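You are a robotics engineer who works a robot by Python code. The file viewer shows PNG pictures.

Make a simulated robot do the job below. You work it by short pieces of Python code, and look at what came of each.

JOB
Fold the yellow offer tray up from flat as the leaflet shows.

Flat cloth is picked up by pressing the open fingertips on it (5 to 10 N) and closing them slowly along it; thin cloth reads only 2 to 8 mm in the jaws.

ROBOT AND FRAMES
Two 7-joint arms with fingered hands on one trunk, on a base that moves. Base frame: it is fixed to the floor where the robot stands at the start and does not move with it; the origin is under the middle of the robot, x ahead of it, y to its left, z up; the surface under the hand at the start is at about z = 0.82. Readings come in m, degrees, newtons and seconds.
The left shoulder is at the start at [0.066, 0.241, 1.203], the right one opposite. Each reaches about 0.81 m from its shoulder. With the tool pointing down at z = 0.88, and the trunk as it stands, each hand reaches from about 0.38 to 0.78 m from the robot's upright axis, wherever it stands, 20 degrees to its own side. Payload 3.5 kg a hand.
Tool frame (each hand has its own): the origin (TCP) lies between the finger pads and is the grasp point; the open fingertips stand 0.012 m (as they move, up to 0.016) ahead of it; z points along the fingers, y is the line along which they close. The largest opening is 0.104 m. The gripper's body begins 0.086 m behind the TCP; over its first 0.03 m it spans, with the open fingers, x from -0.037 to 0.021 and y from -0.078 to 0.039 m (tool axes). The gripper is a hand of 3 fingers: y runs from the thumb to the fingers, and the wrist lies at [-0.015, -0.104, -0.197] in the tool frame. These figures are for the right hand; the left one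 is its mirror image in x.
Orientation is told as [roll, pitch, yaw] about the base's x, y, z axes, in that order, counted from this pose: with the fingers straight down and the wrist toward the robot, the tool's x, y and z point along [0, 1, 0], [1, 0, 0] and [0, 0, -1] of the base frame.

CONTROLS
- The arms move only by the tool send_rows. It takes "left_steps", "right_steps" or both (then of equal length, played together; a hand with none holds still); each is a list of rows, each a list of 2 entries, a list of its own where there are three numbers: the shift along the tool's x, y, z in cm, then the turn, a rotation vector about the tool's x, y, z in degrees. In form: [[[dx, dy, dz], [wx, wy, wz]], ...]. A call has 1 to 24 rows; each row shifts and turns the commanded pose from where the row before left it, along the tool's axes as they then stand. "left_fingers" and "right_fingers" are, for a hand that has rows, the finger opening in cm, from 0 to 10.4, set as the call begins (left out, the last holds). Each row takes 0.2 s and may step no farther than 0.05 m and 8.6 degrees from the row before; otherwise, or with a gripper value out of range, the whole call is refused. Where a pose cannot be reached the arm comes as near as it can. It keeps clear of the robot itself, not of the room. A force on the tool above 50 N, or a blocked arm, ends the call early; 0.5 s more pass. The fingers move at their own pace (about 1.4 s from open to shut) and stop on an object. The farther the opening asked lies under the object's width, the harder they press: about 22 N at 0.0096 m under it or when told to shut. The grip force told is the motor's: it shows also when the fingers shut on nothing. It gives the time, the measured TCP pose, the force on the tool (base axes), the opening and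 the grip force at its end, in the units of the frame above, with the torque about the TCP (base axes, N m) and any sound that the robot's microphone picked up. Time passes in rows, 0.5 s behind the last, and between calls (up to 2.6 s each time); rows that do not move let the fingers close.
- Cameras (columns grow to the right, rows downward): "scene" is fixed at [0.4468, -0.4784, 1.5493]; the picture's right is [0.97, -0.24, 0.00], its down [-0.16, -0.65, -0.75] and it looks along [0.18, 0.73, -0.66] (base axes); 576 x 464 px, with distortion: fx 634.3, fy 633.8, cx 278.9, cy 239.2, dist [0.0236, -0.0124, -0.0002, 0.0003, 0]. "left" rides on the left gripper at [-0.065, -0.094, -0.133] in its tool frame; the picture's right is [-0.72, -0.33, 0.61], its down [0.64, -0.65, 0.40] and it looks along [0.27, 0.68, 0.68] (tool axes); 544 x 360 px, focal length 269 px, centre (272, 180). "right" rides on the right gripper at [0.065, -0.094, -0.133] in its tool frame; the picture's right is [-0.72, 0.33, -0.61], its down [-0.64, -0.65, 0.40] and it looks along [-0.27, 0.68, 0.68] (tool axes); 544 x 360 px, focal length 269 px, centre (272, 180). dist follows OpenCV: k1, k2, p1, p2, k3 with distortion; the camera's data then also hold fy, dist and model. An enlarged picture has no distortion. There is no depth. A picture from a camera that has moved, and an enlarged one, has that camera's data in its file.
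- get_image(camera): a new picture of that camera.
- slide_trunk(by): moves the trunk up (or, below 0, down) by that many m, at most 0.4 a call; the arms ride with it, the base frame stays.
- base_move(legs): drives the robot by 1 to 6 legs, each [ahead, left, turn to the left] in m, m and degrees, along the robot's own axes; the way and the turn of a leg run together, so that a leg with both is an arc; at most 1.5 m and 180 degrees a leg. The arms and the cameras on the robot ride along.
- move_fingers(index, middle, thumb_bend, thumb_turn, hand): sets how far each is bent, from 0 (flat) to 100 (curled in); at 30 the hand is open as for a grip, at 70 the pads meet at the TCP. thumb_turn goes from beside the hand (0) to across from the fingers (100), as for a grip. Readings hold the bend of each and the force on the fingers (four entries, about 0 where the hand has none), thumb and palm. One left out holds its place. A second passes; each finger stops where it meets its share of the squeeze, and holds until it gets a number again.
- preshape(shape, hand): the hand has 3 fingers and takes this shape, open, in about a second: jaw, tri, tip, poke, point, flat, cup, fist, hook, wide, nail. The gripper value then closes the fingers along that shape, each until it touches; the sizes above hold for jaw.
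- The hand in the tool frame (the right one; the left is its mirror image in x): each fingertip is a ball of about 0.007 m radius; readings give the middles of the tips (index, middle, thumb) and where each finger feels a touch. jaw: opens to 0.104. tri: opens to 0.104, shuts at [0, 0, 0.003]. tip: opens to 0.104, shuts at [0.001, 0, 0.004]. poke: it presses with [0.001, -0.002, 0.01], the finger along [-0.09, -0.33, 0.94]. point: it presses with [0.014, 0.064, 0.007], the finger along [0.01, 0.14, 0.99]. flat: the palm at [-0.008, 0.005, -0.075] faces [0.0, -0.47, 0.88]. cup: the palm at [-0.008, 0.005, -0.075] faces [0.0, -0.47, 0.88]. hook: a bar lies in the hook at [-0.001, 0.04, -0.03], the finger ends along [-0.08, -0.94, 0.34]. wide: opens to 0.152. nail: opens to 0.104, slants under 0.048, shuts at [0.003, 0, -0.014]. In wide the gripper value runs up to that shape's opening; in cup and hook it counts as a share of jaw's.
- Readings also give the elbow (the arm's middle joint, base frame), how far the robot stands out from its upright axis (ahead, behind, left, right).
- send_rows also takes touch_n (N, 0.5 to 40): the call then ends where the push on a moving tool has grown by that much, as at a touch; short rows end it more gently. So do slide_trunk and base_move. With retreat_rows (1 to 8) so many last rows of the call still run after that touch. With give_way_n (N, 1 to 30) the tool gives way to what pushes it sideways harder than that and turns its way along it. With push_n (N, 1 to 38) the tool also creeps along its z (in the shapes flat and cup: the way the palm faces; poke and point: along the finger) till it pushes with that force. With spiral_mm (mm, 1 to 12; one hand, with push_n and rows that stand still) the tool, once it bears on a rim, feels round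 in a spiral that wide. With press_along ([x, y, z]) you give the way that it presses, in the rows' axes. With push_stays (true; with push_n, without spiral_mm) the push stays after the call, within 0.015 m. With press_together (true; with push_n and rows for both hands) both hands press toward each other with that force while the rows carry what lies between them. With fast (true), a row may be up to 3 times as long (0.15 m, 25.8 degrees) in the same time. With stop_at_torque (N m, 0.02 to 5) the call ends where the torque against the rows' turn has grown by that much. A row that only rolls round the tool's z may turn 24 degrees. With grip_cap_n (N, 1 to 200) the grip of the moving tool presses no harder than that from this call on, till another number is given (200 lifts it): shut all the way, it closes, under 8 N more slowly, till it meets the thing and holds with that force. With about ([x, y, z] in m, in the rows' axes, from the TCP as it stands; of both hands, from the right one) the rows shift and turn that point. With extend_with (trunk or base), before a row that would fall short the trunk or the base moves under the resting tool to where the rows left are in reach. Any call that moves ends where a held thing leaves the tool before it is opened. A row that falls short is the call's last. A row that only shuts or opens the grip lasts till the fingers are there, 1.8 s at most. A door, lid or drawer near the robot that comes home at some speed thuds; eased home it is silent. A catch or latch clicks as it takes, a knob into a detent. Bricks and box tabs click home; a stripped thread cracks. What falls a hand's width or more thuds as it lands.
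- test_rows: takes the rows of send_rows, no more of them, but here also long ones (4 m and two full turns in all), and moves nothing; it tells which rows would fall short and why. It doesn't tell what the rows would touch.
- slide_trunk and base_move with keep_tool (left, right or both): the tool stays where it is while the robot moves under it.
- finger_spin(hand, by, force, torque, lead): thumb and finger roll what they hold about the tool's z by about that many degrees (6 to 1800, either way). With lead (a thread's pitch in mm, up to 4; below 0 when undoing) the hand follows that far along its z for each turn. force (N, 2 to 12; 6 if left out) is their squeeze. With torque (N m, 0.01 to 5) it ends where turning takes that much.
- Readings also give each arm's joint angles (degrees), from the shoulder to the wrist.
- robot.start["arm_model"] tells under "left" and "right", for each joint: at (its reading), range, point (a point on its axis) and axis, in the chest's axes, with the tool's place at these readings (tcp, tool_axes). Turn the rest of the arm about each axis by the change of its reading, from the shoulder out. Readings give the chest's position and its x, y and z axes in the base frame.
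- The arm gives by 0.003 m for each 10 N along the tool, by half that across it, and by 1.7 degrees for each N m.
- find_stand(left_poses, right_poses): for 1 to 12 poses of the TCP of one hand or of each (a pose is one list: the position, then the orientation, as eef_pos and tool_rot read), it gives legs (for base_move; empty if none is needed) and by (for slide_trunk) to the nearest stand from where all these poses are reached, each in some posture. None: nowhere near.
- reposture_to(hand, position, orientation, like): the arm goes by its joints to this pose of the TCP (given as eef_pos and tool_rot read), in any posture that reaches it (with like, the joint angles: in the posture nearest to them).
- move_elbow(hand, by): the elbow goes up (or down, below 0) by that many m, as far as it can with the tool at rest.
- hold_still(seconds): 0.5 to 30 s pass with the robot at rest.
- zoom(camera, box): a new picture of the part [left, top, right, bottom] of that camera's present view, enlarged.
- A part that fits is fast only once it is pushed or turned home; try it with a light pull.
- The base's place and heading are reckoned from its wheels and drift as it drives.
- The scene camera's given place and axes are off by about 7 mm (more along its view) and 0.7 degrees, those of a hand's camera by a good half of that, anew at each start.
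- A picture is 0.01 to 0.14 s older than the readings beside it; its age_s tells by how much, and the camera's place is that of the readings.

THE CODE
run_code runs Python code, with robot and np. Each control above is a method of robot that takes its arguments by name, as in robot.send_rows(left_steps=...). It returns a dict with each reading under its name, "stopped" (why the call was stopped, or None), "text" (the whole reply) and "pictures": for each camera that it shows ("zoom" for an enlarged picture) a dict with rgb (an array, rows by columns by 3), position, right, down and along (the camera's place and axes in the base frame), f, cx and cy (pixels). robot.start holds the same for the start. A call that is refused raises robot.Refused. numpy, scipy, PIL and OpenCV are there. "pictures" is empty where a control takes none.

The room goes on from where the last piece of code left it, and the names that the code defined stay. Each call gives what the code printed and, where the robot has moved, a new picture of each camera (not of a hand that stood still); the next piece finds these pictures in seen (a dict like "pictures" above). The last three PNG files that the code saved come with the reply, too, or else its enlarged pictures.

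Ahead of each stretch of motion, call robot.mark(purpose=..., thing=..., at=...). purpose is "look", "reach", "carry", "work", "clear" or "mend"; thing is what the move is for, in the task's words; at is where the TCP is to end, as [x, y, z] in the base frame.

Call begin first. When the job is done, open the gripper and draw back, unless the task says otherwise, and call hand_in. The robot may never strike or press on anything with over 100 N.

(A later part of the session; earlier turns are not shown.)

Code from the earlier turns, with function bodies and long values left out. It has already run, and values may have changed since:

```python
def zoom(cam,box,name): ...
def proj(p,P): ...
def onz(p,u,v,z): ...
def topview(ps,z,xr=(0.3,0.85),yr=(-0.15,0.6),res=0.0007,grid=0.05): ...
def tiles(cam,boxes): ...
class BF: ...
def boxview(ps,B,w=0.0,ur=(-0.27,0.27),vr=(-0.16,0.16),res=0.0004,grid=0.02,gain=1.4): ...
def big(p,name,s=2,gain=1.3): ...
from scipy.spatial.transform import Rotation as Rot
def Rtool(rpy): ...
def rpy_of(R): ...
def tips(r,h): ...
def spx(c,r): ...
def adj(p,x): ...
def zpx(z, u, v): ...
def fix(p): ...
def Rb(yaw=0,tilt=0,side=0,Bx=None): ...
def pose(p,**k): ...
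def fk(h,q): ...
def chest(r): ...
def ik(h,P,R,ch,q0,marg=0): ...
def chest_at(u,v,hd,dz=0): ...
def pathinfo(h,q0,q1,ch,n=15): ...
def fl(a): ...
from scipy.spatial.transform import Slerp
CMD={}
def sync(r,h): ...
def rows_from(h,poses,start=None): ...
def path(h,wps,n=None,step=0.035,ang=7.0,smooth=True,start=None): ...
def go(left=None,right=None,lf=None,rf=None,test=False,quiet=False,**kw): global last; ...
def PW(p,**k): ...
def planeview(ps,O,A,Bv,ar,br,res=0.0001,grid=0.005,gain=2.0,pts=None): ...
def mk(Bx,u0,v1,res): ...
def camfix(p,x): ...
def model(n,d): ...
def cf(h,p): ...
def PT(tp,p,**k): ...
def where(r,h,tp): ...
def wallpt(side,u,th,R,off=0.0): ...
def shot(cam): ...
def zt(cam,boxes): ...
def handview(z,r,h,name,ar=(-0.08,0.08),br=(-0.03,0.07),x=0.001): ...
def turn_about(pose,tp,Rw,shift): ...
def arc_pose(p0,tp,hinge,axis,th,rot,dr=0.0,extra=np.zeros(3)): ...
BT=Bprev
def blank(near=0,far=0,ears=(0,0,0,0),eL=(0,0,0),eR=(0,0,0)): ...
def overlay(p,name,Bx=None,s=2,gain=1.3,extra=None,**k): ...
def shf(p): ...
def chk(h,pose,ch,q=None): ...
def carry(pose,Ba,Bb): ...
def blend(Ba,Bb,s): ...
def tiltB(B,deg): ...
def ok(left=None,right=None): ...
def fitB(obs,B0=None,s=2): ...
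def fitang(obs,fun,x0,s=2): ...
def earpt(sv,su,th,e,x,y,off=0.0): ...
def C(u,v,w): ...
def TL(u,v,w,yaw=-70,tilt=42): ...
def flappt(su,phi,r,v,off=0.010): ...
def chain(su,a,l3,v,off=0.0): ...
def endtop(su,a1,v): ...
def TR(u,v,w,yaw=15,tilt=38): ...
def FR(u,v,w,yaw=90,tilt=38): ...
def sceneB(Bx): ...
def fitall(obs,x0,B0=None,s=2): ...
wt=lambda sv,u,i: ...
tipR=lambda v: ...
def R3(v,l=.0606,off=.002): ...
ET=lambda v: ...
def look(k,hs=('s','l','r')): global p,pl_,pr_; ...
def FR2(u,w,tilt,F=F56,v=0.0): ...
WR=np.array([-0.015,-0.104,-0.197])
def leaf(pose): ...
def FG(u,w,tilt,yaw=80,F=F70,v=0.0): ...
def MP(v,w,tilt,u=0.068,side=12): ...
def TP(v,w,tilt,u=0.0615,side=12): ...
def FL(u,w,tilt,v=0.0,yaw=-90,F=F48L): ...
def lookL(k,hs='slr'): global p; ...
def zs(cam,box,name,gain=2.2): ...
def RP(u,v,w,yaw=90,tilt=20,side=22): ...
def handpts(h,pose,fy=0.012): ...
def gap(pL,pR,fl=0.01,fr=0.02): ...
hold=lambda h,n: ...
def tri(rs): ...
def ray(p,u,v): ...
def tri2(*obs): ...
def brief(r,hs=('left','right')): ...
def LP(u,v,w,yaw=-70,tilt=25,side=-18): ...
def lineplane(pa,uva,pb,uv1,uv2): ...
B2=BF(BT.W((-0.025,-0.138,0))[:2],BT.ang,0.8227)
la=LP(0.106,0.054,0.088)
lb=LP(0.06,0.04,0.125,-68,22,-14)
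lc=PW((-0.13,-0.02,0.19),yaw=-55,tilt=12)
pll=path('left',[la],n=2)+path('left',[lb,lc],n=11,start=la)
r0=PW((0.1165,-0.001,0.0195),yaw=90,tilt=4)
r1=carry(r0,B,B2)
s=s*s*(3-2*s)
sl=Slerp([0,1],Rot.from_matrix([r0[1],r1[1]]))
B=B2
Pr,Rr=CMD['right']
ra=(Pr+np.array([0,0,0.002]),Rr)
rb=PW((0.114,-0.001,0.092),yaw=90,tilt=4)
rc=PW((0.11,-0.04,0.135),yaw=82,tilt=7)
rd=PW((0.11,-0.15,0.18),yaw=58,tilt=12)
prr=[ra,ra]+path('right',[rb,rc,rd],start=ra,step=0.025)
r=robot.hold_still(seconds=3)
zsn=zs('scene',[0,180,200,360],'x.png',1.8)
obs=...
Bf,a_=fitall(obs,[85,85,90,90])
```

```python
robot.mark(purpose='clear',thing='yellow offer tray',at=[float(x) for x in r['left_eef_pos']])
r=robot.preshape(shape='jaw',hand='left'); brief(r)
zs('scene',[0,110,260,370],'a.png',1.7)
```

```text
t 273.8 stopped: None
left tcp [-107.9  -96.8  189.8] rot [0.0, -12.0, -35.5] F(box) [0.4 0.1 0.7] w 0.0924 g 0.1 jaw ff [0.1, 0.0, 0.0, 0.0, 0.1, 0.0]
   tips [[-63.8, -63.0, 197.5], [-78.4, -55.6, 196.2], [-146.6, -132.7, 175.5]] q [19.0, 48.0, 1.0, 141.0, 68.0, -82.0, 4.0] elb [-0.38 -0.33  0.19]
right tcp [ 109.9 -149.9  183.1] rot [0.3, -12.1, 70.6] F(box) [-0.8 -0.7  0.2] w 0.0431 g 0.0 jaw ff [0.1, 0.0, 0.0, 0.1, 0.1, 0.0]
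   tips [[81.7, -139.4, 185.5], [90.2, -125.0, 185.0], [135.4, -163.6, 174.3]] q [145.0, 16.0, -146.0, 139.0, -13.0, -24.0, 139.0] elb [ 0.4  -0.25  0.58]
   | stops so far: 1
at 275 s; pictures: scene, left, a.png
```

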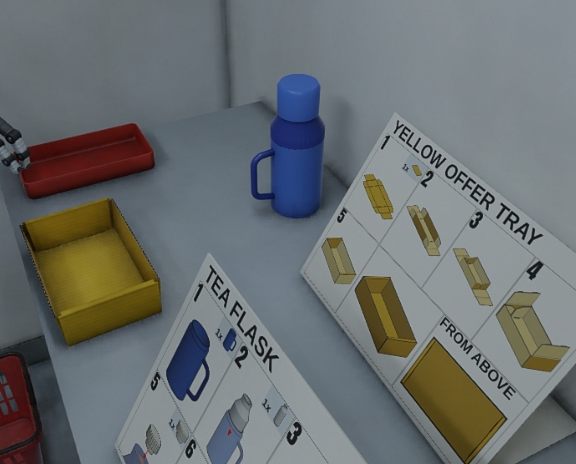

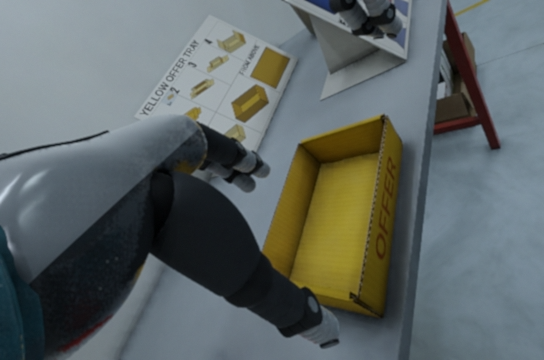

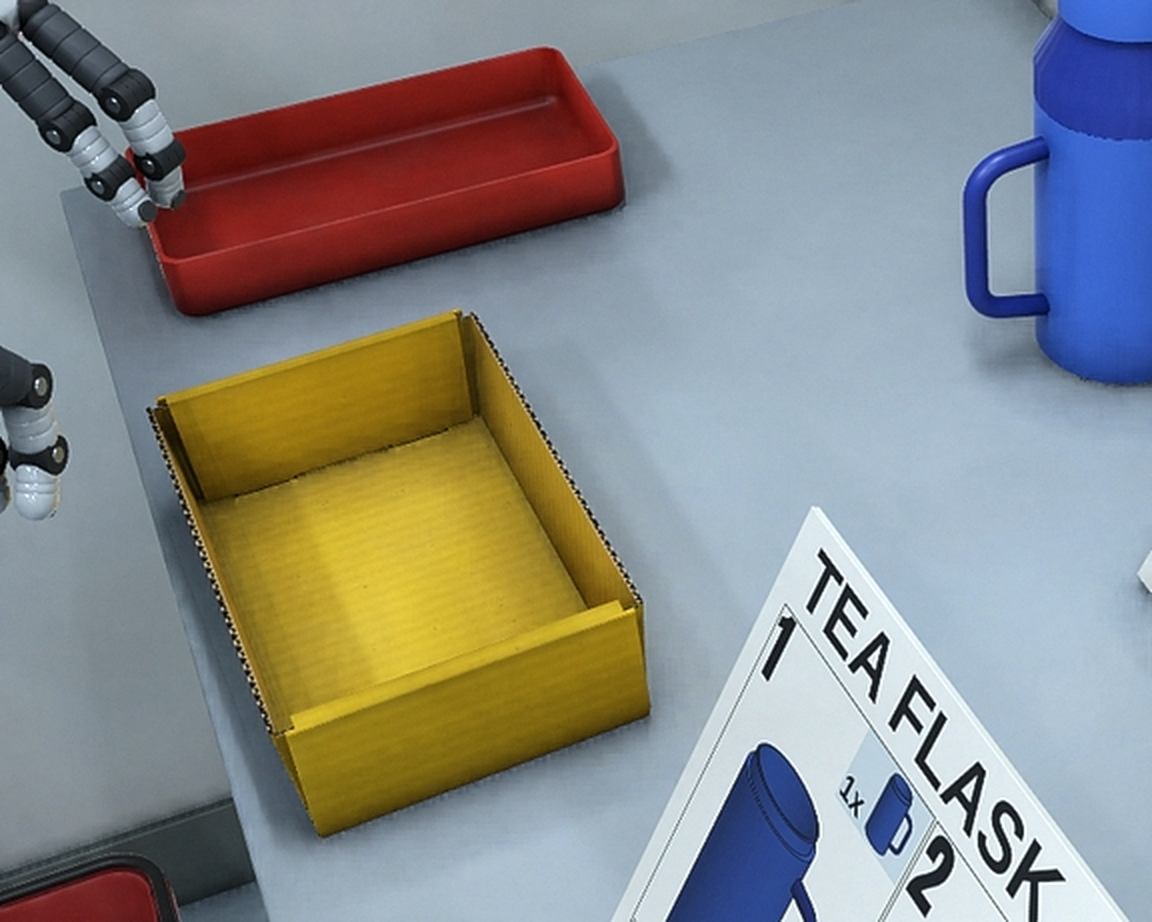

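Request:
hand_in()

```text
Handed in.
```

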